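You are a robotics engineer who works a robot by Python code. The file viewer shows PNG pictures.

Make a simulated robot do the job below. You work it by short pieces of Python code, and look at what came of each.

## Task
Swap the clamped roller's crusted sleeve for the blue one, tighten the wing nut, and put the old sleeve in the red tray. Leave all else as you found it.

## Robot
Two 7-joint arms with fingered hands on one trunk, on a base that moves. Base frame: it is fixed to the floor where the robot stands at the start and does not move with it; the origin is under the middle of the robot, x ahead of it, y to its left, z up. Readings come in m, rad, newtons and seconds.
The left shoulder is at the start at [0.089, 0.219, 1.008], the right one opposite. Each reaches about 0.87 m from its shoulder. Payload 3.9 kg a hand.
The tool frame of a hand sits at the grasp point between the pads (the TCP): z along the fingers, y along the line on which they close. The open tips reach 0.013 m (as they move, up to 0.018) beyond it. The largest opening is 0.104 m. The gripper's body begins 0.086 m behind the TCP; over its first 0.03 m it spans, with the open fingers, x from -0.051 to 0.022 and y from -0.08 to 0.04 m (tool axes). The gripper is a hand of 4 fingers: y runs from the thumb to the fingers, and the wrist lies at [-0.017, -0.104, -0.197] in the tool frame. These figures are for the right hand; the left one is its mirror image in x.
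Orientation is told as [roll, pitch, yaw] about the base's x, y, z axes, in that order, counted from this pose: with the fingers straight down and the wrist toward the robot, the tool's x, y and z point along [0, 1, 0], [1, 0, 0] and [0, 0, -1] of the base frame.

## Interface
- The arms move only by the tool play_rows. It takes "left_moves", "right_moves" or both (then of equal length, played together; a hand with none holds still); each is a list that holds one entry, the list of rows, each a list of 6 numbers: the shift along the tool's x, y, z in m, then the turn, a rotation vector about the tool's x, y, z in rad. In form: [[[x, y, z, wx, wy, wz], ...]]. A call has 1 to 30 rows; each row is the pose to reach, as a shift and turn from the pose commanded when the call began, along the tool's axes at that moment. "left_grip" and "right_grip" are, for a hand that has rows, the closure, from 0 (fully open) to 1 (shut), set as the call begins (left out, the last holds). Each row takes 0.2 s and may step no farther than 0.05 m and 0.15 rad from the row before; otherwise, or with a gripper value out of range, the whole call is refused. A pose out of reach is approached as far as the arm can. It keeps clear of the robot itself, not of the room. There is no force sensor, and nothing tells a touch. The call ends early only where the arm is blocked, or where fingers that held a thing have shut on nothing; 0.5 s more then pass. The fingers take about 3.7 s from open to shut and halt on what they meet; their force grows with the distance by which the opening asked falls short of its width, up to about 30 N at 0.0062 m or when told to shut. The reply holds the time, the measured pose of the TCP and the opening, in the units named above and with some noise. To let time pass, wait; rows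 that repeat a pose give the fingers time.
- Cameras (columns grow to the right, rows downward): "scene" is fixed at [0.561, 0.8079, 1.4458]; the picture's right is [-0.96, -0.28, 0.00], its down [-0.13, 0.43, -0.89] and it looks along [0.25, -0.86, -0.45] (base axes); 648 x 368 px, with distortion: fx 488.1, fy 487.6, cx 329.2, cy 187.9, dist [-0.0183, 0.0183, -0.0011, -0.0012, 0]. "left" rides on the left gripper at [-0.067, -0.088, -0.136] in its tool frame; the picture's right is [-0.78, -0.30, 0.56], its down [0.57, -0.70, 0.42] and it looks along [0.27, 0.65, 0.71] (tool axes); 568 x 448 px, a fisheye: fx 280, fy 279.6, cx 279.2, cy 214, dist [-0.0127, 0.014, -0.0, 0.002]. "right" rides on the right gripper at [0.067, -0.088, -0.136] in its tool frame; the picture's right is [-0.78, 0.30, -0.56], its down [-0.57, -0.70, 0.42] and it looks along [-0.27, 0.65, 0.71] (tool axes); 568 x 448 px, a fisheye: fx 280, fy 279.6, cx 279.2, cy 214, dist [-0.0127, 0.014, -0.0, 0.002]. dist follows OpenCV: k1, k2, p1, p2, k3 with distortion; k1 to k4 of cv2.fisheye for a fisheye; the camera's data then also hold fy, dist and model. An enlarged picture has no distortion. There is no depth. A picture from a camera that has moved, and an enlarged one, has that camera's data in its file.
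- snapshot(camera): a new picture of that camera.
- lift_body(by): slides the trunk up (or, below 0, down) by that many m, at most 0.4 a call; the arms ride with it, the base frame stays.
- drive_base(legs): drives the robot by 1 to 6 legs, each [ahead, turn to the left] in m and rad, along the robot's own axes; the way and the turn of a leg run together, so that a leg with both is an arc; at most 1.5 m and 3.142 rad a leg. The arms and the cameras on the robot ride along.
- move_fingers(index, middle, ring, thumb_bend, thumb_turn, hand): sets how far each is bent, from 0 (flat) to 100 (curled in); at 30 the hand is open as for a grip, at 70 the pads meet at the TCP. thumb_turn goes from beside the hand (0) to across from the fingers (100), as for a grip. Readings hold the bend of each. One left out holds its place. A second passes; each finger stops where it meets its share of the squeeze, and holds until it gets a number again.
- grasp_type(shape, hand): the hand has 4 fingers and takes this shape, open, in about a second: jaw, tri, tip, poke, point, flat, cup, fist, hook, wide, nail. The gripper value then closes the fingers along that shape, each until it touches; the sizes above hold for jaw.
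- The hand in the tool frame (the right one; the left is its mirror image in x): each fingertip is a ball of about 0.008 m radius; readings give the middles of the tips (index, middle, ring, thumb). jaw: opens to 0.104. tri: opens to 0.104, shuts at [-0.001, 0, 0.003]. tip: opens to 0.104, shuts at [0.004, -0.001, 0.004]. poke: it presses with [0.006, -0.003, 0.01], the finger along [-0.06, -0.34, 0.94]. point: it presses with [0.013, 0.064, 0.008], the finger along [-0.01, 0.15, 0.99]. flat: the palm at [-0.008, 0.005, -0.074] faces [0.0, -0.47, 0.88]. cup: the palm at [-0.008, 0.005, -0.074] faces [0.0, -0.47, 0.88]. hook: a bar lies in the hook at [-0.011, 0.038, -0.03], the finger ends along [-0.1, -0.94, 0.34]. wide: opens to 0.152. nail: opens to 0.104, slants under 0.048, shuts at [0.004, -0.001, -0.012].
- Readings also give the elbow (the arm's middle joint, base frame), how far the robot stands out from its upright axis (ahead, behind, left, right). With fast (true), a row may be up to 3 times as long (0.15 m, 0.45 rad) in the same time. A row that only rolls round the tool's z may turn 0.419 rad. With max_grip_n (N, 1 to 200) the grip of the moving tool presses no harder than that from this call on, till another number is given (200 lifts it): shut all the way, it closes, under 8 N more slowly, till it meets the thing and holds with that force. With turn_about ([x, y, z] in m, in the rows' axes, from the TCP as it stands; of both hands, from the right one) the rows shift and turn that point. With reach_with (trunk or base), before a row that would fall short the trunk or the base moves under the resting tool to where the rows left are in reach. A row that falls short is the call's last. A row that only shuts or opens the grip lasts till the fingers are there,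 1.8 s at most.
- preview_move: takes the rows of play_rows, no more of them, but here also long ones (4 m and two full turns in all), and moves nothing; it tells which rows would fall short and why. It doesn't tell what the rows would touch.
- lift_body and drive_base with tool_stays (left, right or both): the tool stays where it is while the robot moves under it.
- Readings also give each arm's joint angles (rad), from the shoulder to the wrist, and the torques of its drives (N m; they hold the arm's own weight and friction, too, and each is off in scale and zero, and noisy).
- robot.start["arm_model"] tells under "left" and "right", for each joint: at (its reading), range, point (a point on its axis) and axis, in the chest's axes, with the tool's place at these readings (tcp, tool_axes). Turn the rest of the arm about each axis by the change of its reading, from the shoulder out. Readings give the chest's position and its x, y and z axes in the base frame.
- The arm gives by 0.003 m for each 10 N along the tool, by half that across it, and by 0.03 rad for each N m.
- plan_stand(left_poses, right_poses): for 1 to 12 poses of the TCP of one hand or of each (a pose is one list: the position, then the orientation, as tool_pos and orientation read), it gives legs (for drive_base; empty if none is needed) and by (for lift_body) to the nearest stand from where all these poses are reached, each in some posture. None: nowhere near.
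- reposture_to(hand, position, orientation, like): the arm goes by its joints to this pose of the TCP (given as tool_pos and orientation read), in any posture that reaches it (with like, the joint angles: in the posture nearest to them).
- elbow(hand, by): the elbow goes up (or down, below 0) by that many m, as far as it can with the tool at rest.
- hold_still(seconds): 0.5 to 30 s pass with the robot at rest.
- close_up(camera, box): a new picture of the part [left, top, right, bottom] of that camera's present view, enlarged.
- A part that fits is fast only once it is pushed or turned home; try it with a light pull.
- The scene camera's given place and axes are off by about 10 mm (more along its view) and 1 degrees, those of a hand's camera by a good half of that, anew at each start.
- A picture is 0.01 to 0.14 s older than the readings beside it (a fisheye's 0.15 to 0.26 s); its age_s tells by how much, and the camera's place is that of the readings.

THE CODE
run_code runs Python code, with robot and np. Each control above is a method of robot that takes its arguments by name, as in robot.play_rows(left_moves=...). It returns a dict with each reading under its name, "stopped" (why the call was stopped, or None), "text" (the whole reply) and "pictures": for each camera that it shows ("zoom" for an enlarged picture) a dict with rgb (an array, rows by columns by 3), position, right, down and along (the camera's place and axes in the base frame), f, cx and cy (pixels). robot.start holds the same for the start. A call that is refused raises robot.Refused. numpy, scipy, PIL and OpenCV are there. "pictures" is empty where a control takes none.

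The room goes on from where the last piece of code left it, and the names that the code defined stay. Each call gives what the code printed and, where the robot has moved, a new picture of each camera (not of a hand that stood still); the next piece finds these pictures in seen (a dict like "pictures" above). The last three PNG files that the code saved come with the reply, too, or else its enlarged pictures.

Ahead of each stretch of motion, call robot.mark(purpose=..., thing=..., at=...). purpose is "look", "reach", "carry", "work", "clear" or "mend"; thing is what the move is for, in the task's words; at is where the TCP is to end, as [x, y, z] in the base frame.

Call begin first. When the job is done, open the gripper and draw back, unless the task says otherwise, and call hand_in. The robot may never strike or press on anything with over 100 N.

Request:
begin()

```text
The code runs in /workdir/runs/start0.
clock: 0.0
left_tool_pos: [0.5107, 0.3259, 1.1396]
left_orientation: [0.0, -0.001, 0.0]
left_gripper_width: 0.1039
left_shape: jaw
left_bend: [30.0, 30.0, 30.0, 30.0, 98.0]
left_fingertips: [[-0.0115, 0.0587, 0.0027], [0.0107, 0.06, 0.004], [0.0355, 0.0605, 0.0007], [0.0004, -0.0595, 0.0008]]
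left_joint angles: [1.159, 1.288, -0.11, 1.859, 1.393, -2.011, 0.651]
left_joint torques: [12.56, 6.89, 6.18, -0.47, -0.8, 0.64, -0.03]
left_elbow: [0.2514, 0.4605, 1.0443]
right_tool_pos: [0.522, -0.1553, 1.1469]
right_orientation: [-0.001, 0.0, 0.001]
right_gripper_width: 0.1039
right_shape: jaw
right_bend: [30.0, 30.0, 30.0, 30.0, 98.0]
right_fingertips: [[0.0121, 0.0589, 0.0025], [-0.0111, 0.0603, 0.0047], [-0.0346, 0.0585, 0.0005], [-0.0002, -0.0606, 0.0003]]
right_joint angles: [1.532, 1.058, -0.511, 1.899, 1.384, -2.011, 1.03]
right_joint torques: [19.39, 4.92, 7.14, -1.82, -0.76, 0.51, -0.06]
right_elbow: [0.3095, -0.3904, 1.087]
trunk travel left (down, up): [-0.449, 0.491]
robot x, y, heading: [0.0013, 0.0025, 0.001]
stands out: [0.599, 0.242, 0.538, 0.47]
chest position: [-0.0006, -0.0007, 0.9959]
chest axes: [[1.0, 0.0, -0.0002], [0.0, 1.0, -0.0001], [0.0002, 0.0001, 1.0]]
at 0 s; pictures: scene, right, left
```

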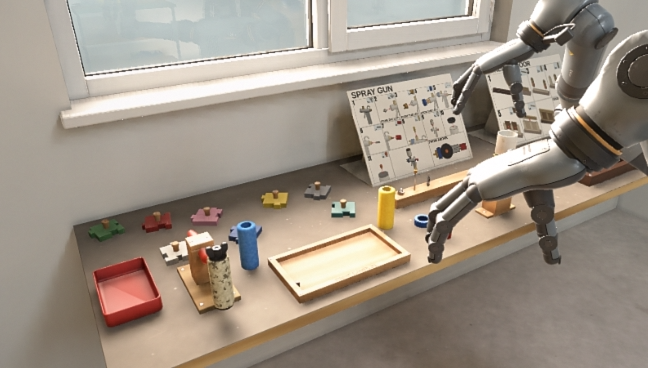

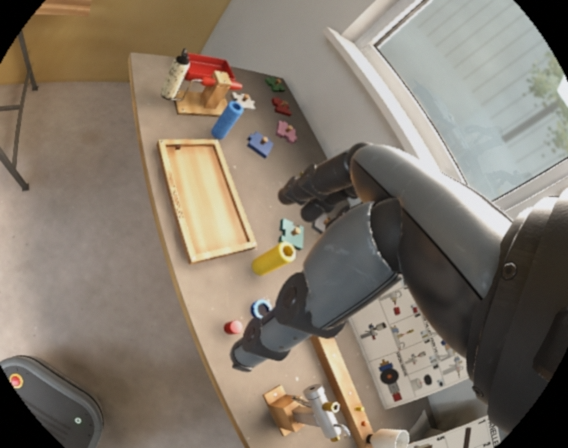

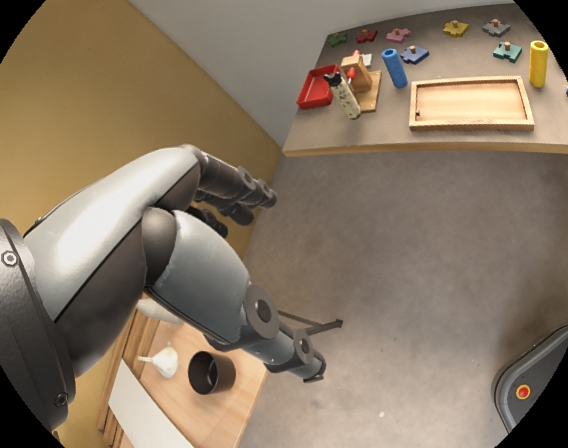

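```python
import json
print(robot.start.keys())
for k,p in robot.start['pictures'].items():
    print(k,{a:b for a,b in p.items() if a!='rgb'})
print(robot.start['arm_model'])
a=robot.close_up(camera='scene',box=[160,205,280,325])
b=robot.close_up(camera='left',box=[310,35,420,135])
c=robot.close_up(camera='right',box=[150,40,260,145])
print(a['text'])
print({a:b for a,b in a['pictures']['zoom'].items() if a!='rgb'})
```

```text
dict_keys(['stopped', 'text', 'clock', 'left_tool_pos', 'left_orientation', 'left_gripper_width', 'left_shape', 'left_bend', 'left_fingertips', 'left_joint angles', 'left_joint torques', 'left_elbow', 'right_tool_pos', 'right_orientation', 'right_gripper_width', 'right_shape', 'right_bend', 'right_fingertips', 'right_joint angles', 'right_joint torques', 'right_elbow', 'trunk travel left (down, up)', 'robot x, y, heading', 'stands out', 'chest position', 'chest axes', 'pictures', 'arm_model'])
scene {'position': array([0.561 , 0.8079, 1.4458]), 'right': array([-0.9598, -0.2806,  0.    ]), 'down': array([-0.1257,  0.4298, -0.8941]), 'along': array([ 0.2509, -0.8582, -0.4478]), 'f': 488.1, 'cx': 329.2, 'cy': 187.9, 'fy': 487.6, 'dist': array([-0.0183,  0.0183, -0.0011, -0.0012,  0.    ]), 'model': 'radial', 'age_s': 0.122}
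right {'position': array([ 0.4331, -0.0882,  1.2819]), 'right': array([ 0.2964, -0.7766,  0.5559]), 'down': array([-0.7019, -0.5718, -0.4248]), 'along': array([ 0.6477, -0.2642, -0.7146]), 'f': 280.0, 'cx': 279.2, 'cy': 214.0, 'fy': 279.6, 'dist': array([-0.0127,  0.014 , -0.    ,  0.002 ]), 'model': 'fisheye', 'age_s': 0.229}
left {'position': array([0.4222, 0.259 , 1.2751]), 'right': array([-0.2965, -0.7769, -0.5556]), 'down': array([-0.7022,  0.5716, -0.4246]), 'along': array([ 0.6474,  0.2642, -0.7149]), 'f': 280.0, 'cx': 279.2, 'cy': 214.0, 'fy': 279.6, 'dist': array([-0.0127,  0.014 , -0.    ,  0.002 ]), 'model': 'fisheye', 'age_s': 0.247}
{'left': {'at': [1.15803, 1.28788, -0.11013, 1.85912, 1.39242, -2.0101, 0.65083], 'range': [[-1.15192, 2.96706], [-0.40143, 2.56563], [-2.56563, 2.56563], [0.03491, 2.51327], [-2.86234, 2.86234], [-2.00713, 2.00713], [-3.00197, 3.00197]], 'point': [[0.0698, 0.1535, 0.0001], [0.0886, 0.2194, 0.0118], [0.1324, 0.2942, 0.015], [0.2488, 0.4594, 0.0466], [0.3022, 0.4216, 0.1388], [0.406, 0.3435, 0.3404], [0.439, 0.3435, 0.2964]], 'axis': [[0.0001, -0.9553, -0.2956], [0.401, -0.2708, 0.8752], [-0.5043, -0.8628, -0.0359], [0.7161, -0.3946, -0.5758], [-0.3194, 0.5483, -0.7729], [-0.4837, -0.7957, -0.3646], [-0.6017, -0.0002, 0.7987]], 'slides': [False, False, False, False, False, False, False], 'tcp': [0.5104, 0.3267, 0.1438], 'tool_axes': [[-0.0002, 1.0, 0.0], [1.0, 0.0002, -0.0001], [-0.0001, 0.0, -1.0]]}, 'right': {'at': [1.53292, 1.05802, -0.51191, 1.89857, 1.38457, -2.0101, 1.02974], 'range': [[-1.15192, 2.96706], [-0.40143, 2.56563], [-2.56563, 2.56563], [0.03491, 2.51327], [-2.86234, 2.86234], [-2.00713, 2.00713], [-3.00197, 3.00197]], 'point': [[0.0698, -0.1536, 0.0001], [0.0903, -0.2173, 0.019], [0.1533, -0.2749, 0.0343], [0.3112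, -0.3918, 0.0914], [0.3479, -0.3203, 0.1709], [0.4169, -0.1721, 0.3464], [0.45, -0.1721, 0.3025]], 'axis': [[-0.0001, -0.9554, 0.2955], [-0.0377, -0.2953, -0.9547], [0.7257, -0.6649, 0.177], [-0.5805, -0.4536, 0.6763], [0.1161, 0.7759, 0.62], [0.6845, -0.5148, 0.5161], [0.602, 0.0, -0.7985]], 'slides': [False, False, False, False, False, False, False], 'tcp': [0.5214, -0.1553, 0.1499], 'tool_axes': [[-0.0001, 1.0, -0.0001], [1.0, 0.0001, 0.0003], [0.0003, -0.0001, -1.0]]}}
3.09 times; it has an f, cx and cy of its own
{'position': array([0.561 , 0.8079, 1.4458]), 'right': array([-0.9598, -0.2806,  0.    ]), 'down': array([-0.1257,  0.4298, -0.8941]), 'along': array([ 0.2509, -0.8582, -0.4478]), 'f': 1506.0, 'cx': 661.3, 'cy': -52.9, 'age_s': 0.122}
at 0 s; pictures: 002_zoom.png, 003_zoom.png, 004_zoom.png
```

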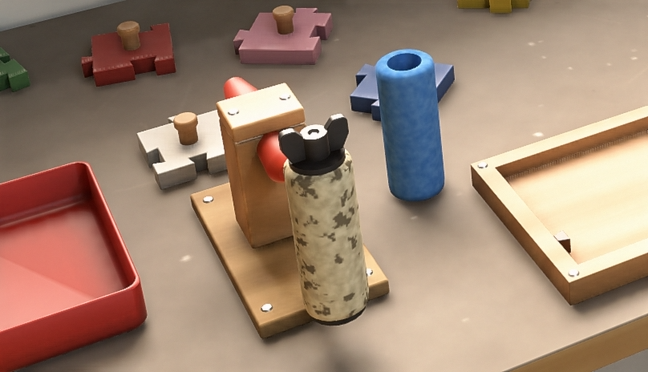

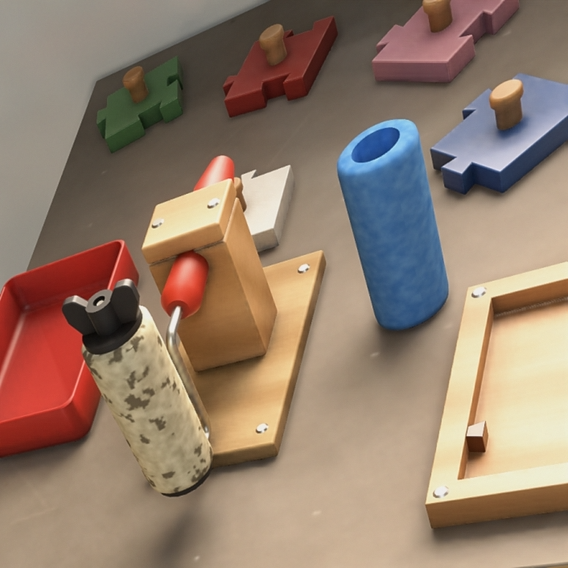

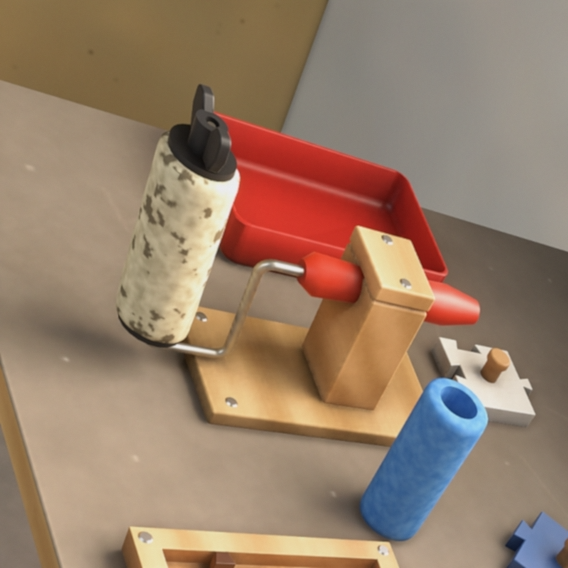

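```python
from PIL import Image
import cv2
def save(p,name,scale=1):
    im=Image.fromarray(p['rgb'])
    if scale!=1: im=im.resize((int(im.width*scale),int(im.height*scale)),Image.LANCZOS)
    im.save(name)
def ray(p,u,v):
    x=(u-p['cx'])/p['f']; y=(v-p['cy'])/p.get('fy',p['f'])
    if p.get('model')=='fisheye':
        K=np.array([[p['f'],0,p['cx']],[0,p['fy'],p['cy']],[0,0,1]])
        x,y=cv2.fisheye.undistortPoints(np.array([[[u,v]]],float),K,np.array(p['dist']))[0,0]
    elif p.get('model')=='radial':
        K=np.array([[p['f'],0,p['cx']],[0,p['fy'],p['cy']],[0,0,1]])
        x,y=cv2.undistortPoints(np.array([[[u,v]]],float),K,np.array(p['dist']))[0,0]
    d=x*np.array(p['right'])+y*np.array(p['down'])+np.array(p['along'])
    return np.array(p['position']),d/np.linalg.norm(d)
def tri(obs):
    A=np.zeros((3,3));b=np.zeros(3);R=[]
    for p,u,v in obs:
        o,d=ray(p,u,v);M=np.eye(3)-np.outer(d,d);A+=M;b+=M@o;R.append((o,M))
    x=np.linalg.solve(A,b)
    return x,[round(float(np.linalg.norm(M@(x-o))),4) for o,M in R]
def proj(p,X):
    d=np.array(X)-p['position'];c=np.array([d@p['right'],d@p['down'],d@p['along']])
    K=np.array([[p['f'],0,p['cx']],[0,p.get('fy',p['f']),p['cy']],[0,0,1]])
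    if p.get('model')=='fisheye':
        return cv2.fisheye.projectPoints(c.reshape(1,1,3),np.zeros(3),np.zeros(3),K,np.array(p['dist']))[0][0,0]
    if p.get('model')=='radial':
        return cv2.projectPoints(c.reshape(1,1,3),np.zeros(3),np.zeros(3),K,np.array(p['dist']))[0][0,0]
    return (K@c)[:2]/c[2]
def onz(p,u,v,z):
    o,d=ray(p,u,v);return o+d*(z-o[2])/d[2]
np.set_printoptions(precision=4,suppress=True)
A=a['pictures']['zoom'];B=b['pictures']['zoom'];C=c['pictures']['zoom']
print('nut top',tri([(A,314,132),(B,99,300),(C,213,121)]))
print('blue top',tri([(A,404,61),(B,377,145),(C,459,402)]))
print('screw1',tri([(A,236,111),(B,157,223),(C,387,240)]))
print('screw2',tri([(A,285,97),(B,213,203),(C,405,283)]))
print('base screw',tri([(A,369,271),(B,262,428),(C,231,402)]))
print('tray screw',tri([(A,483,165),(B,478,292),(C,383,550)]))
print('tray screw',tri([(A,574,272),(B,441,492),(C,146,537)]))
def zoom(cam,box):
    return robot.close_up(camera=cam,box=[int(round(x)) for x in box])['pictures']['zoom']
A2=zoom('scene',[170,235,270,292])
B2=zoom('left',[305,50,380,125])
C2=zoom('right',[145,35,220,110])
```

```text
nut top (array([0.9713, 0.1396, 0.9385]), [0.0044, 0.0013, 0.0031])
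blue top (array([ 0.9947, -0.0291,  0.8859]), [0.0056, 0.0026, 0.0031])
screw1 (array([1.0745, 0.0662, 0.8888]), [0.0047, 0.0012, 0.0037])
screw2 (array([1.0517, 0.0403, 0.8882]), [0.0048, 0.0012, 0.0037])
base screw (array([0.9763, 0.0846, 0.7903]), [0.0045, 0.0019, 0.0029])
tray screw (array([ 0.9446, -0.0409,  0.7988]), [0.0047, 0.0023, 0.0026])
tray screw (array([0.8393, 0.056 , 0.7982]), [0.0045, 0.003, 0.0018])
at 0 s; pictures: 005_zoom.png, 006_zoom.png, 007_zoom.png
```

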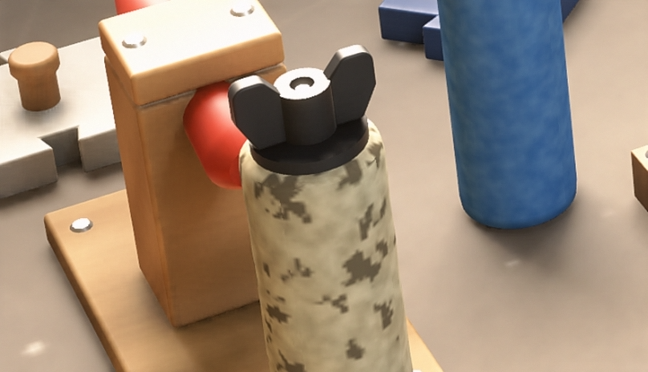

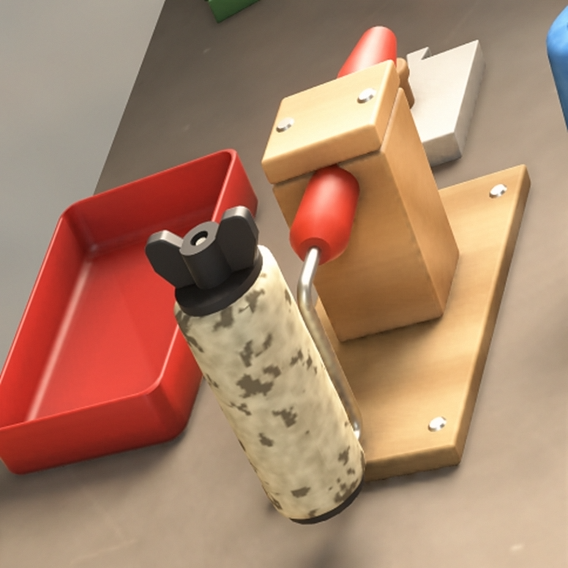

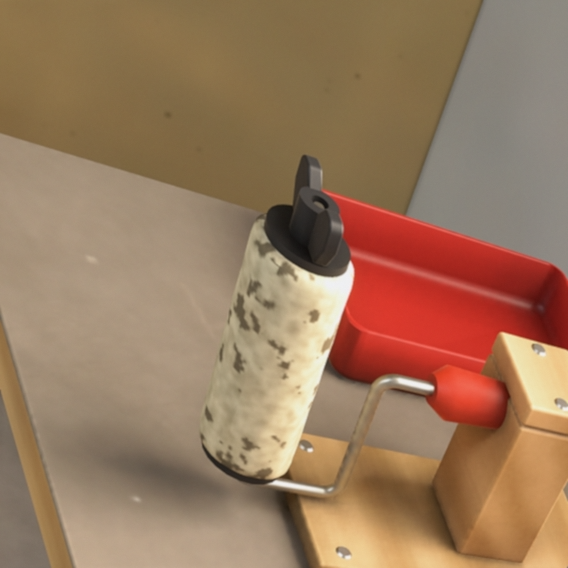

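```python
S=robot.start['pictures']
print('nut top',tri([(A2,303,82),(B2,200,238),(C2,319,204)]))
print('wingL top',tri([(A2,243,80),(B2,158,235),(C2,309,158)]))
print('wingR top',tri([(A2,351,49),(B2,234,210),(C2,331,215)]))
print('base screw far',tri([(A2,81,225),(A,208,199)]) if 0 else '')
A3=zoom('scene',[60,200,300,368]);save(A3,'a3.png',2)
B3=zoom('left',[275,20,425,170]);save(B3,'b3.png',2)
C3=zoom('right',[120,35,280,195]);save(C3,'c3.png',2)
```

```text
nut top (array([0.9711, 0.1395, 0.938 ]), [0.0051, 0.0013, 0.0038])
wingL top (array([0.9818, 0.1515, 0.9445]), [0.0056, 0.002, 0.0043])
wingR top (array([0.9602, 0.1285, 0.9447]), [0.0052, 0.0017, 0.004])
base screw far
at 0 s; pictures: a3.png, b3.png, c3.png
```

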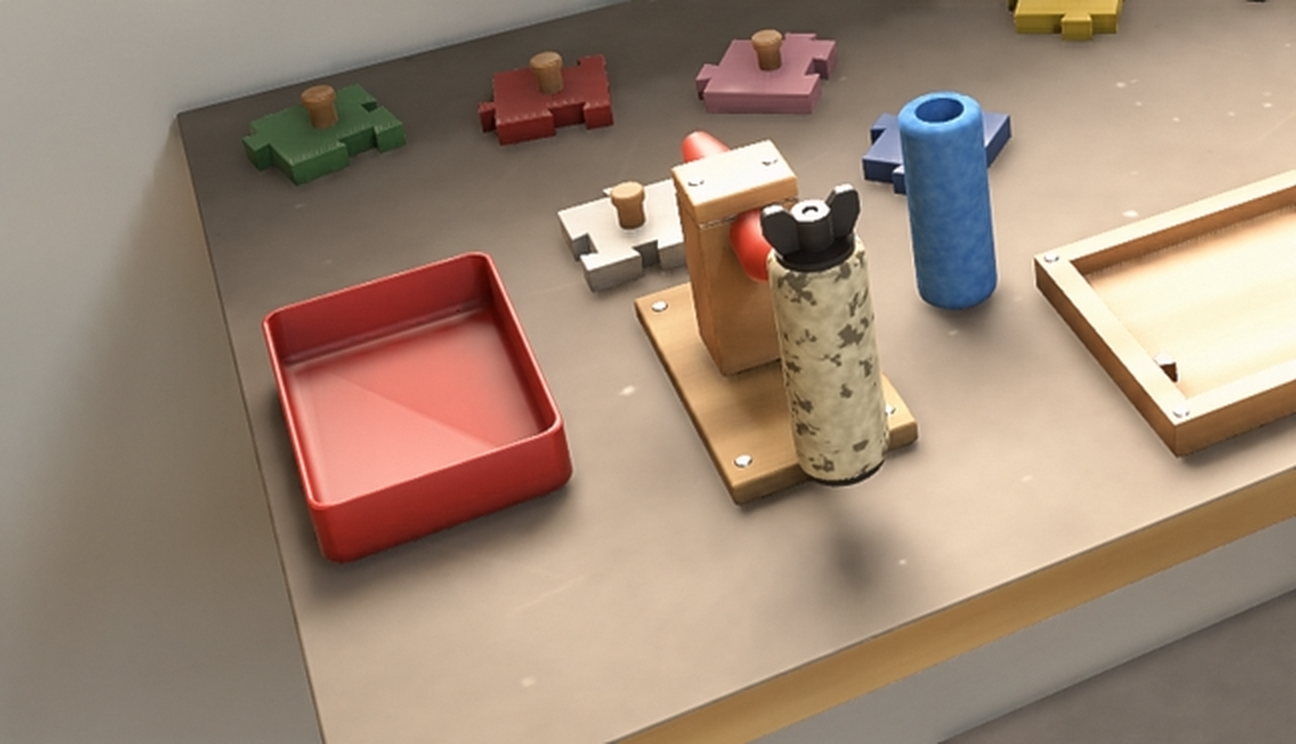

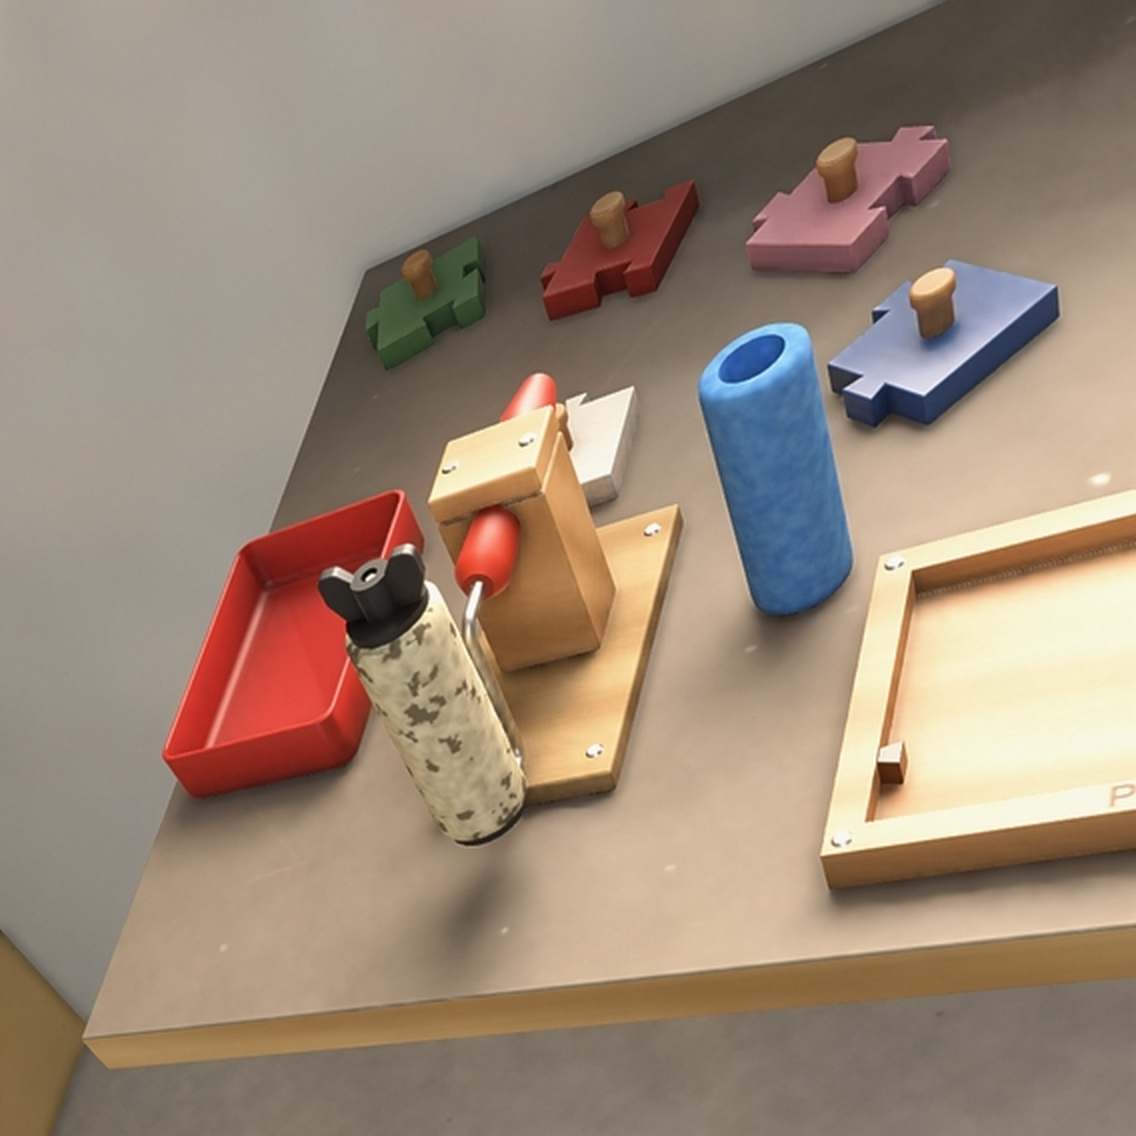

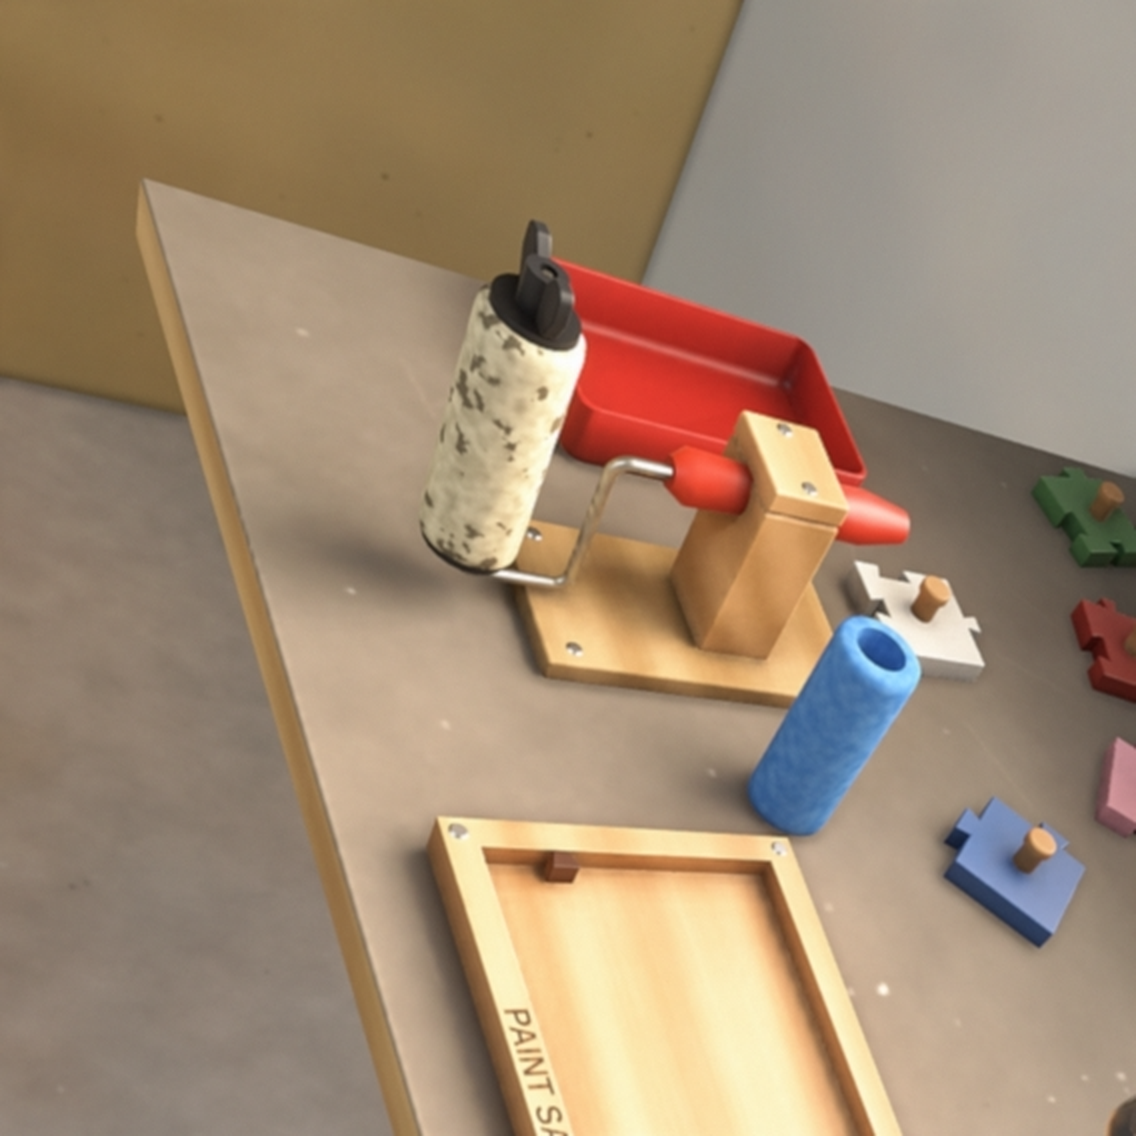

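```python
def h(p,u,v,s=2): return (p,(u+.5)/s-.5,(v+.5)/s-.5)
obs0={
'spot1':[h(A3,527,682),h(B3,223,947),h(C3,302,331)],
'spot2':[h(A3,902,562),h(B3,504,931),h(C3,350,591)],
'spot3':[h(A3,1027,478),h(B3,670,868),h(C3,445,724)],
'spot4':[h(A3,953,333),h(B3,752,649),h(C3,712,773)],
'spot5':[h(A3,1131,213),h(B3,1100,479),h(C3,883,989)],
'corner':[h(B3,84,1039),h(C3,144,179)],
'corner_far':[h(A3,177,115),h(B3,365,271)],
's1':[h(A3,695,180),h(B3,449,467),h(C3,785,430)],
's2':[h(A3,769,159),h(B3,527,439),h(C3,809,488)],
'b1':[h(A3,743,461),h(C3,533,534)],
'b2':[h(B3,594,750),h(C3,574,649)],
't1':[h(A3,1051,258),h(B3,894,563),h(C3,779,849)],
't2':[h(A3,1181,411),h(B3,841,839),h(C3,458,832)],
'green':[h(A3,318,93),h(B3,416,260),h(C3,1111,491)],
'blue':[h(A3,939,108),h(B3,752,358),h(C3,883,650)],
'nut':[(A2,303,82),(B2,200,238),(C2,319,204)],
'tray_fl':[h(A3,316,507),h(B3,166,755)],
'tray_fr':[h(A3,562,428),h(B3,328,718),h(C3,579,407)],
'tray_bl':[h(A3,264,315),h(B3,241,545),h(C3,806,340)],
'tray_br':[h(A3,486,252),h(B3,402,490),h(C3,866,476)],
}
for k,o in obs0.items(): print(k,*tri(o))
zt=0.778
print('edge',onz(*h(B3,1130,925),zt),onz(*h(B3,84,1039),zt),onz(*h(C3,415,1130),zt))
print('blue bottom', onz(*h(C3,750,790),zt),onz(*h(C3,826,820),zt))
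# diameters
def width(p,a,b,X):
    o,d1=ray(p,*a);o,d2=ray(p,*b);return np.arccos(d1@d2)*np.linalg.norm(X-o)
print('blue dia',width(A3,(904/2,180/2),(988/2,172/2),np.array([.9947,-.029,.85])))
print('blue bore',width(A3,(914/2,110/2),(965/2,106/2),np.array([.9947,-.029,.885])))
print('old dia',width(A2,(254,260),(397,245),np.array([.9711,.1395,.89])))
print('flange',width(A2,(250,150),(369,138),np.array([.9711,.1395,.92])))
print('hub',width(A2,(277,88),(331,82),np.array([.9711,.1395,.938])))
print('wings',width(A2,(229,90),(374,60),np.array([.9711,.1395,.938])))
print('wall corner',onz(*h(B3,84,1020),0))
z=zoom('right',[0,0,280,280]);save(z,'z1.png',1.5)
z=zoom('left',[180,130,500,448]);save(z,'z2.png',1.5)
z=zoom('scene',[180,130,648,368]);save(z,'z3.png',1.5)
```

```text
spot1 [1.0503 0.2702 0.7765] [0.0039, 0.0008, 0.0033]
spot2 [0.9324 0.1638 0.7768] [0.0045, 0.0019, 0.0028]
spot3 [0.901  0.0979 0.7777] [0.0043, 0.0023, 0.0022]
spot4 [0.98   0.0066 0.7777] [0.0047, 0.0021, 0.0026]
spot5 [ 0.9298 -0.1168  0.7803] [0.0051, 0.0029, 0.0023]
corner [1.0651 0.3604 0.7734] [0.0011, 0.0011]
corner_far [ 1.5214 -0.0639  0.7778] [0.0011, 0.0011]
s1 [1.0766 0.0663 0.8882] [0.0054, 0.0013, 0.0041]
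s2 [1.0517 0.0403 0.8887] [0.0053, 0.0014, 0.0039]
b1 [1.0252 0.1353 0.7891] [0.0041, 0.0041]
b2 [0.9769 0.0855 0.7871] [0.001, 0.001]
t1 [ 0.945  -0.041   0.7983] [0.0049, 0.0023, 0.0027]
t2 [0.8395 0.0563 0.7979] [0.0046, 0.0027, 0.0023]
green [ 1.4046 -0.0572  0.8128] [0.0047, 0.0015, 0.0054]
blue [ 0.9952 -0.0294  0.8861] [0.0058, 0.0023, 0.0035]
nut [0.9711 0.1395 0.938 ] [0.0051, 0.0013, 0.0038]
tray_fl [1.1756 0.234  0.8101] [0.0018, 0.0018]
tray_fr [1.0986 0.1614 0.8106] [0.0053, 0.0004, 0.0054]
tray_bl [1.2885 0.1281 0.8117] [0.004, 0.0007, 0.0046]
tray_br [1.2174 0.0515 0.8117] [0.0038, 0.0005, 0.0034]
edge [0.7444 0.0184 0.778 ] [1.0611 0.3597 0.778 ] [ 0.7248 -0.0054  0.778 ]
blue bottom [ 0.9829 -0.011   0.778 ] [ 0.9998 -0.047   0.778 ]
blue dia 0.042306920846039625
blue bore 0.025290295637852855
old dia 0.040960767045192664
flange 0.033589034705379855
hub 0.015124036126856736
wings 0.04113775292724957
wall corner [2.0949 0.5041 0.    ]
at 0 s; pictures: z1.png, z2.png, z3.png
```

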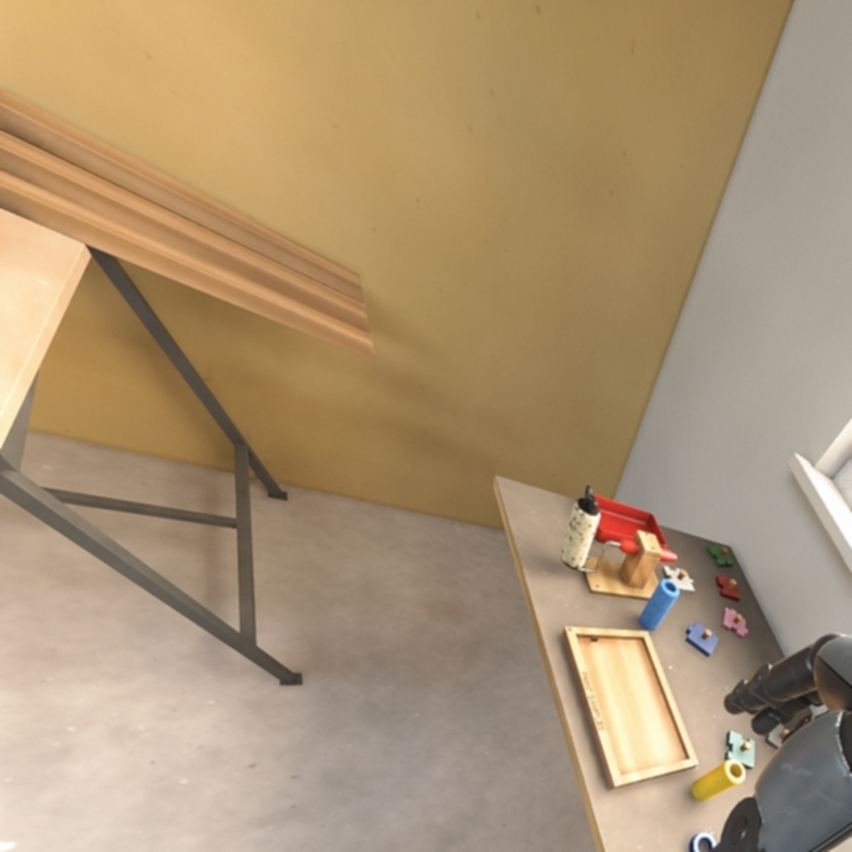

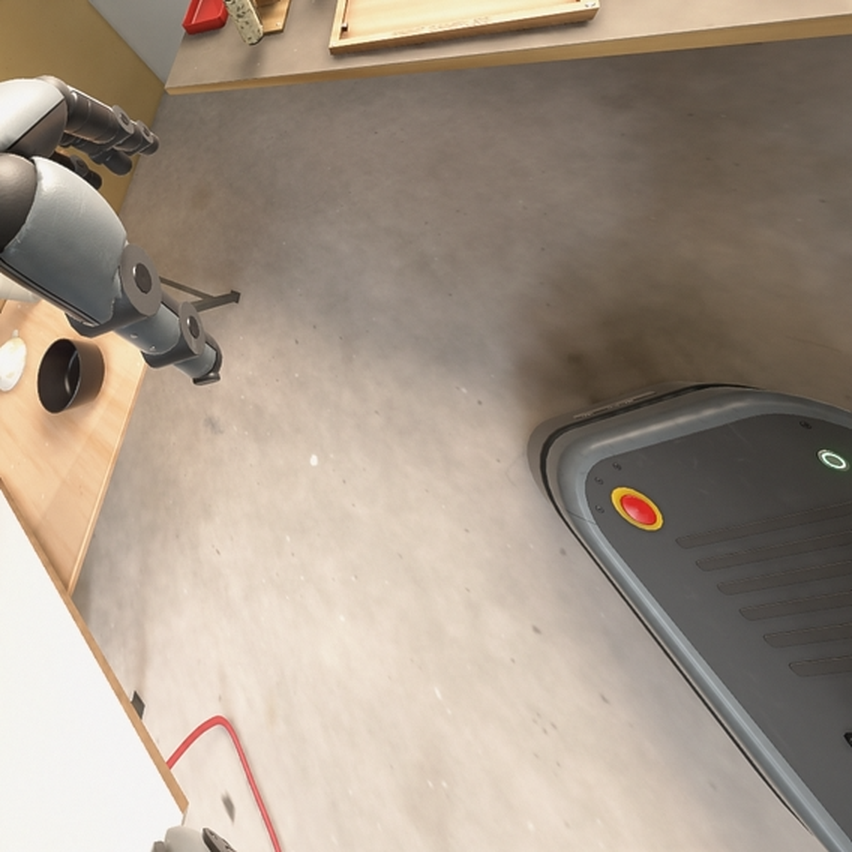

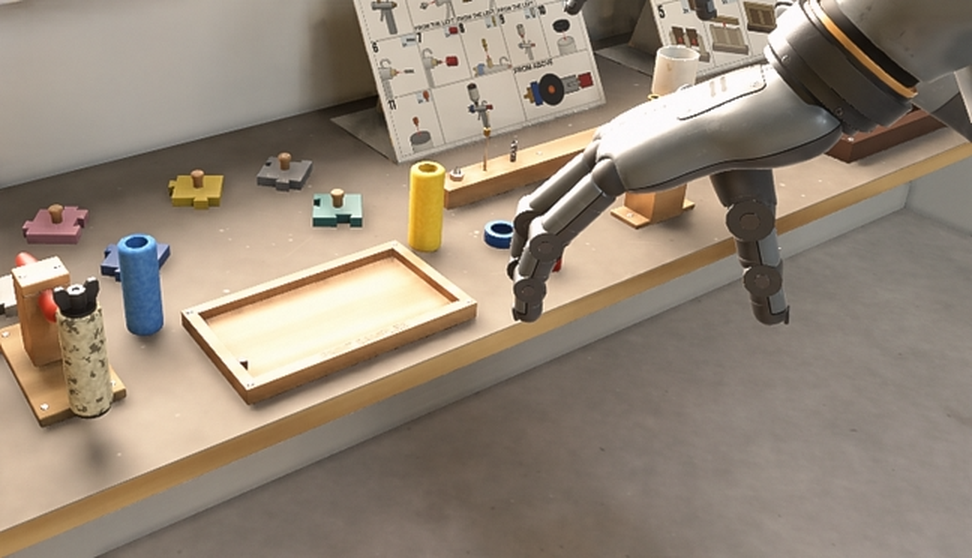

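```python
from scipy.spatial.transform import Rotation as Rot, Slerp
from scipy.optimize import least_squares
AM=robot.start['arm_model']
R0=np.array([[0,1,0],[1,0,0],[0,0,-1.]]).T
def Rof(rpy): return Rot.from_euler('xyz',rpy).as_matrix()@R0
def rpyof(R): return Rot.from_matrix(R@R0.T).as_euler('xyz')
def Rz(a): return Rot.from_rotvec([0,0,a]).as_matrix()
def rodr(ax,a):
    K=np.array([[0,-ax[2],ax[1]],[ax[2],0,-ax[0]],[-ax[1],ax[0],0]]);return np.eye(3)+np.sin(a)*K+(1-np.cos(a))*K@K
MM={s:dict(at=np.array(AM[s]['at']),rng=np.array(AM[s]['range']),pt=np.array(AM[s]['point']),ax=np.array(AM[s]['axis'])/np.linalg.norm(AM[s]['axis'],axis=1)[:,None],tcp=np.array(AM[s]['tcp']),R=np.array(AM[s]['tool_axes']).T) for s in AM}
def fk(s,q):
    m=MM[s];R=np.eye(3);t=np.zeros(3);P=[];Ax=[]
    for i in range(7):
        P.append(R@m['pt'][i]+t);Ax.append(R@m['ax'][i])
        Ri=rodr(m['ax'][i],q[i]-m['at'][i]);ti=m['pt'][i]-Ri@m['pt'][i]
        t=R@ti+t;R=R@Ri
    return R@m['tcp']+t,R@m['R'],np.array(P),np.array(Ax)
def ik(s,q,p,R,it=40):
    m=MM[s];q=q.copy();mid=m['rng'].mean(1);half=(m['rng'][:,1]-m['rng'][:,0])/2
    for k in range(it):
        pp,RR,P,Ax=fk(s,q)
        e=np.r_[p-pp,0.3*Rot.from_matrix(R@RR.T).as_rotvec()]
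        J=np.vstack([np.cross(Ax,pp-P).T,0.3*Ax.T])
        Jp=J.T@np.linalg.inv(J@J.T+1e-5*np.eye(6))
        u=(q-mid)/half
        dq=Jp@e+(np.eye(7)-Jp@J)@(-0.3*u**5)*(k<it-4)
        dq*=min(1,0.3/np.abs(dq).max()) if np.abs(dq).max()>0 else 1
        q=np.clip(q+dq,m['rng'][:,0],m['rng'][:,1])
    pp,RR,P,Ax=fk(s,q)
    return q,np.linalg.norm(np.r_[p-pp,0.3*Rot.from_matrix(R@RR.T).as_rotvec()]),np.min(half-np.abs(q-mid))
for pos in [(0.45,0,-0.3),(0.5,0,-0.3),(0.45,-0.1,-0.3),(0.45,-0.1,-0.4),(0.45,0,-0.4),(0.5,-0.1,-0.35),(0.4,-0.05,-0.4),(0.5,0,-0.2)]:
    q=MM['right']['at'].copy();out=[]
    q0,_,_=ik('right',q,np.array(pos),Rof([0,0,0]),100)
    res={}
    for sg in (1,-1):
        q=q0
        for y in range(0,226,15):
            q,e,mg=ik('right',q,np.array(pos),Rof([0,0,np.radians(sg*y)]),20)
            if e>0.002: break
            res[sg*y]=round(mg,2)
    print(pos,[(k,float(res[k])) for k in sorted(res) if k%30==0 or k in(min(res),max(res))])
L=S['left']
print('other table leg',onz(L,340,323,0),onz(S['right'],27,187,0),onz(S['right'],35,88,0))
for zz in (0.75,0.9): print('table edge',onz(L,265,375,zz),onz(L,237,446,zz))
print('base corner',onz(L,497,395,0.25),onz(L,565,328,0.25))
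```

```text
(0.45, 0, -0.3) [(-60, 0.07), (-30, 0.2), (0, 0.24), (30, 0.2), (60, 0.24), (90, 0.39), (120, 0.62), (150, 0.52), (180, 0.35), (210, 0.25), (225, 0.24)]
(0.5, 0, -0.3) [(-75, 0.05), (-60, 0.22), (-30, 0.27), (0, 0.38), (30, 0.35), (60, 0.41), (90, 0.58), (120, 0.71), (150, 0.45), (180, 0.27), (210, 0.18), (225, 0.17)]
(0.45, -0.1, -0.3) [(-30, 0.05), (0, 0.11), (30, 0.09), (60, 0.16), (90, 0.34), (120, 0.54), (150, 0.47), (180, 0.35), (210, 0.28), (225, 0.27)]
(0.45, -0.1, -0.4) [(-90, 0.01), (-60, 0.23), (-30, 0.37), (0, 0.36), (30, 0.31), (60, 0.35), (90, 0.49), (120, 0.7), (150, 0.55), (180, 0.42), (210, 0.36), (225, 0.36)]
(0.45, 0, -0.4) [(-75, 0.02), (-60, 0.13), (-30, 0.31), (0, 0.52), (30, 0.44), (60, 0.45), (90, 0.56), (120, 0.78), (150, 0.58), (180, 0.41), (210, 0.32), (225, 0.31)]
(0.5, -0.1, -0.35) [(-45, 0.06), (-30, 0.24), (0, 0.34), (30, 0.33), (60, 0.4), (90, 0.6), (120, 0.68), (150, 0.45), (180, 0.32), (210, 0.26), (225, 0.27)]
(0.4, -0.05, -0.4) [(-75, 0.09), (-60, 0.18), (-30, 0.42), (0, 0.36), (30, 0.27), (60, 0.26), (90, 0.35), (120, 0.53), (150, 0.63), (180, 0.49), (210, 0.4), (225, 0.39)]
(0.5, 0, -0.2) [(-90, 0.09), (-60, 0.29), (-30, 0.36), (0, 0.25), (30, 0.23), (60, 0.31), (90, 0.52), (120, 0.61), (150, 0.36), (180, 0.18), (210, 0.08), (225, 0.07)]
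other table leg [0.7765 0.661  0.    ] [0.7787 0.6635 0.    ] [1.246  1.1874 0.    ]
table edge [0.5352 0.6318 0.75  ] [0.3876 0.7744 0.75  ]
table edge [0.5029 0.5253 0.9   ] [0.3975 0.6272 0.9   ]
base corner [0.1824 0.2011 0.25  ] [ 0.2284 -0.1049  0.25  ]
at 0 s; pictures: none, as the robot has not moved
```

```python
z1=zoom('right',[0,0,280,280])
print('far foot',onz(*h(z1,278,495,1.5),0),'near foot',onz(*h(z1,292,680,1.5),0))
for zz in (0.6,0.65,0.7,0.75,0.8,0.85): print(zz,'leg top',onz(*h(z1,97,253,1.5),zz),'corner',onz(*h(z1,85,245,1.5),zz),'edge',onz(*h(z1,0,420,1.5),zz),'L edge',onz(L,265,375,zz),onz(L,237,446,zz))
z=zoom('left',[60,200,360,448]);save(z,'z2.png',1.5)
z=zoom('left',[0,0,448,448]);save(z,'z3.png',1.5)
```

```text
far foot [1.2431 1.1839 0.    ] near foot [0.7714 0.6666 0.    ]
0.6 leg top [1.0695 1.0797 0.6   ] corner [1.0678 1.0941 0.6   ] edge [0.722  0.7699 0.6   ] L edge [0.5675 0.7383 0.6   ] [0.3777 0.9217 0.6   ]
0.65 leg top [1.0228 0.9941 0.65  ] corner [1.0212 1.0074 0.65  ] edge [0.7008 0.707  0.65  ] L edge [0.5567 0.7028 0.65  ] [0.381  0.8726 0.65  ]
0.7 leg top [0.9762 0.9084 0.7   ] corner [0.9747 0.9207 0.7   ] edge [0.6796 0.6441 0.7   ] L edge [0.546  0.6673 0.7   ] [0.3843 0.8235 0.7   ]
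0.75 leg top [0.9295 0.8228 0.75  ] corner [0.9281 0.834  0.75  ] edge [0.6584 0.5811 0.75  ] L edge [0.5352 0.6318 0.75  ] [0.3876 0.7744 0.75  ]
0.8 leg top [0.8828 0.7372 0.8   ] corner [0.8816 0.7473 0.8   ] edge [0.6372 0.5182 0.8   ] L edge [0.5244 0.5963 0.8   ] [0.3909 0.7254 0.8   ]
0.85 leg top [0.8362 0.6515 0.85  ] corner [0.8351 0.6606 0.85  ] edge [0.6161 0.4553 0.85  ] L edge [0.5137 0.5608 0.85  ] [0.3942 0.6763 0.85  ]
at 0 s; pictures: z2.png, z3.png
```

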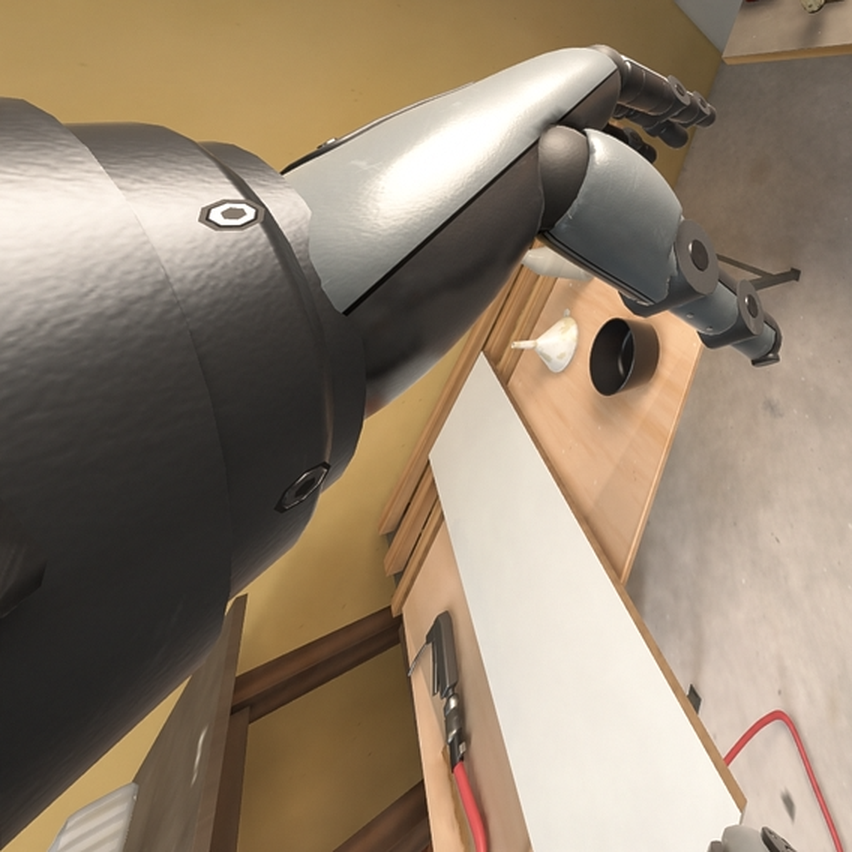

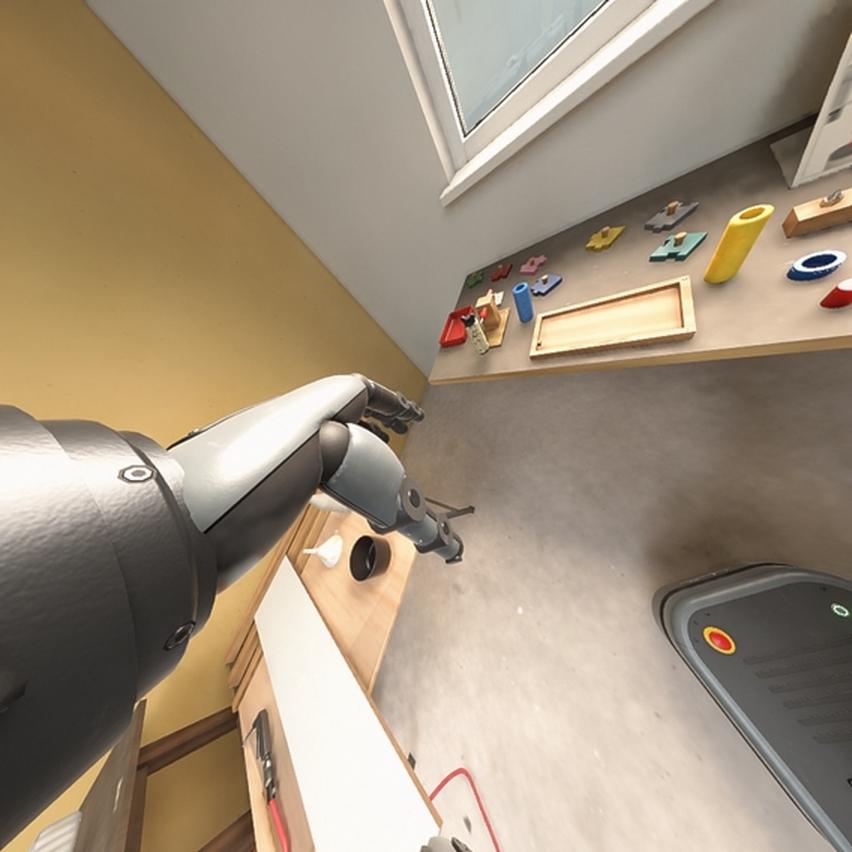

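```python
z2=zoom('left',[60,200,360,448])
print('board corner',onz(*h(z2,745,805,1.5),0.78),onz(*h(z2,625,585,1.5),0.76))
HB=np.radians(-42.7);ea=np.array([np.cos(HB),np.sin(HB),0]);el=np.array([-np.sin(HB),np.cos(HB),0]);ez=np.array([0,0,1.])
NUT=np.array([0.9711,0.1395,0.938]);BLUE=np.array([.995,-.029,.886]);TRAY=np.array([1.195,.1437,.78])
def Rside(psi,beta):
    # left hand: fingers along heading psi, pitched down by beta; closing line level
    psi,beta=np.radians([psi,beta])
    z=np.array([np.cos(psi)*np.cos(beta),np.sin(psi)*np.cos(beta),-np.sin(beta)]);y=np.array([-np.sin(psi),np.cos(psi),0])
    return np.array([np.cross(y,z),y,z]).T
def Ry(y): return Rof([0,0,np.radians(y)])
def follow(s,q,poses,st):
    c=np.array([st[0],st[1],st[3]]);Rc=Rz(np.radians(st[2]));out=[]
    p0,Ra,_,_=fk(s,q)
    for p,R in poses:
        p=Rc.T@(np.array(p)-c);R=Rc.T@R
        rv=Rot.from_matrix(R@Ra.T).as_rotvec();n=int(max(np.linalg.norm(rv)/0.4,np.linalg.norm(p-p0)/0.12))+1
        worst=9
        for i in range(1,n+1):
            q,e,mg=ik(s,q,p0+(p-p0)*i/n,Rot.from_rotvec(rv*i/n).as_matrix()@Ra,12)
            worst=min(worst,mg if e<0.002 else -e)
        out.append(round(float(mg if e<0.002 else -e),2));p0,Ra=p,R
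    return out,q
import time;t=time.time()
PR=[(NUT,Ry(y)) for y in (-43,0,45,90,137,165)]
PL=[(NUT-.07*ez-0.1*Rside(-90,0)[:,2],Rside(-90,0)),(NUT-.07*ez,Rside(-90,0)),(NUT+.09*ez,Rside(-90,0)),(TRAY+.12*ez,Rside(-48,90)),(TRAY+.025*ez,Rside(-48,90)),(BLUE+.08*ez,Ry(-45)),(BLUE-.025*ez,Ry(-45)),(NUT+.11*ez,Ry(-45)),(NUT-.04*ez,Ry(-45))]
for xy in [(0.46,0.12),(0.5,0.18)]:
  for hd in (-20,-10,0,10):
    for zc in (1.15,1.22,1.3):
        st=(*xy,hd,zc)
        print(st,follow('right',MM['right']['at'],PR,st)[0],follow('left',MM['left']['at'],PL,st)[0])
print(time.time()-t)
```

```text
board corner [0.1812 0.6735 0.78  ] [0.3238 0.828  0.76  ]
(0.46, 0.12, -20, 1.15) [0.52, 0.63, 0.65, 0.78, 0.33, -0.01] [0.45, 0.37, -0.0, 0.22, 0.4, 0.36, 0.45, 0.02, 0.05]
(0.46, 0.12, -20, 1.22) [0.47, 0.71, 0.72, 0.74, 0.32, -0.04] [0.56, 0.5, 0.13, 0.31, 0.54, 0.45, 0.6, 0.02, 0.17]
(0.46, 0.12, -20, 1.3) [0.38, 0.64, 0.78, 0.66, -0.01, -0.04] [0.55, 0.45, 0.34, 0.52, 0.58, 0.58, 0.8, 0.08, 0.35]
(0.46, 0.12, -10, 1.15) [0.46, 0.48, 0.49, 0.78, 0.41, 0.16] [0.51, 0.45, 0.1, 0.3, 0.48, 0.53, 0.61, 0.14, 0.17]
(0.46, 0.12, -10, 1.22) [0.45, 0.55, 0.55, 0.83, 0.47, 0.22] [0.67, 0.58, 0.22, 0.41, 0.56, 0.6, 0.75, 0.14, 0.29]
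(0.46, 0.12, -10, 1.3) [0.42, 0.7, 0.69, 0.94, 0.53, 0.25] [0.61, 0.49, 0.42, 0.5, -0.02, -1.35, -1.12, -1.05, -1.19]
(0.46, 0.12, 0, 1.15) [0.42, 0.32, 0.33, 0.59, 0.47, 0.24] [0.61, 0.55, 0.21, 0.45, 0.43, 0.7, 0.78, 0.29, 0.32]
(0.46, 0.12, 0, 1.22) [0.39, 0.4, 0.4, 0.63, 0.55, 0.3] [0.73, 0.62, 0.33, 0.41, -0.02, -1.11, -0.97, 0.17, 0.45]
(0.46, 0.12, 0, 1.3) [0.36, 0.55, 0.54, 0.74, 0.62, 0.36] [0.63, 0.49, 0.53, -0.01, -0.05, -1.23, -1.15, -1.17, -1.44]
(0.46, 0.12, 10, 1.15) [0.36, 0.17, 0.17, 0.42, 0.54, 0.29] [0.72, 0.68, 0.34, -0.01, -0.03, -0.86, -1.11, -1.0, -1.33]
(0.46, 0.12, 10, 1.22) [0.33, 0.25, 0.25, 0.46, 0.62, 0.36] [0.72, 0.59, 0.46, -0.02, -0.05, 0.71, 0.6, 0.42, 0.56]
(0.46, 0.12, 10, 1.3) [0.31, 0.4, 0.4, 0.57, 0.71, 0.42] [0.6, 0.45, 0.65, -0.06, -0.09, 0.63, 0.48, 0.47, 0.72]
(0.5, 0.18, -20, 1.15) [0.48, 0.37, 0.41, 0.73, 0.39, 0.18] [0.3, 0.27, -0.06, 0.08, 0.27, 0.43, 0.52, -0.02, 0.01]
(0.5, 0.18, -20, 1.22) [0.46, 0.45, 0.48, 0.77, 0.46, 0.24] [0.53, 0.51, 0.04, 0.24, 0.46, 0.48, 0.67, -0.01, 0.14]
(0.5, 0.18, -20, 1.3) [0.42, 0.6, 0.62, 0.88, 0.51, 0.29] [0.51, 0.43, 0.24, 0.43, 0.48, 0.64, 0.75, 0.04, 0.33]
(0.5, 0.18, -10, 1.15) [0.41, 0.23, 0.26, 0.54, 0.45, 0.24] [0.36, 0.35, 0.02, 0.18, 0.37, 0.59, 0.67, 0.09, 0.14]
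(0.5, 0.18, -10, 1.22) [0.38, 0.31, 0.33, 0.58, 0.52, 0.31] [0.6, 0.59, 0.14, 0.32, 0.45, 0.63, 0.76, 0.1, 0.25]
(0.5, 0.18, -10, 1.3) [0.35, 0.46, 0.48, 0.69, 0.59, 0.36] [0.59, 0.47, 0.33, 0.41, -0.0, -1.41, -1.18, -1.01, -1.11]
(0.5, 0.18, 0, 1.15) [0.25, 0.08, 0.11, 0.37, 0.51, 0.29] [0.45, 0.45, 0.14, 0.34, 0.36, 0.74, 0.71, 0.24, 0.28]
(0.5, 0.18, 0, 1.22) [0.32, 0.17, 0.19, 0.41, 0.6, 0.36] [0.68, 0.66, 0.26, 0.33, -0.03, -1.17, -1.18, -1.26, -1.18]
(0.5, 0.18, 0, 1.3) [0.29, 0.33, 0.34, 0.52, 0.68, 0.43] [0.63, 0.48, 0.43, 0.2, -0.05, 0.71, 0.58, 0.28, 0.55]
(0.5, 0.18, 10, 1.15) [0.1, -0.04, -0.02, 0.22, 0.56, 0.33] [0.56, 0.57, 0.27, -0.01, -0.03, 0.62, 0.53, 0.38, 0.42]
(0.5, 0.18, 10, 1.22) [0.17, 0.03, 0.06, 0.26, 0.6, 0.41] [0.77, 0.63, 0.38, -0.05, -0.08, -0.96, -1.18, -1.06, -1.34]
(0.5, 0.18, 10, 1.3) [0.23, 0.21, 0.23, 0.37, 0.7, 0.49] [0.6, 0.44, 0.55, -0.06, -0.1, -0.94, -1.17, -1.05, -1.23]
2.8165814876556396
at 0 s; pictures: 017_zoom.png
```

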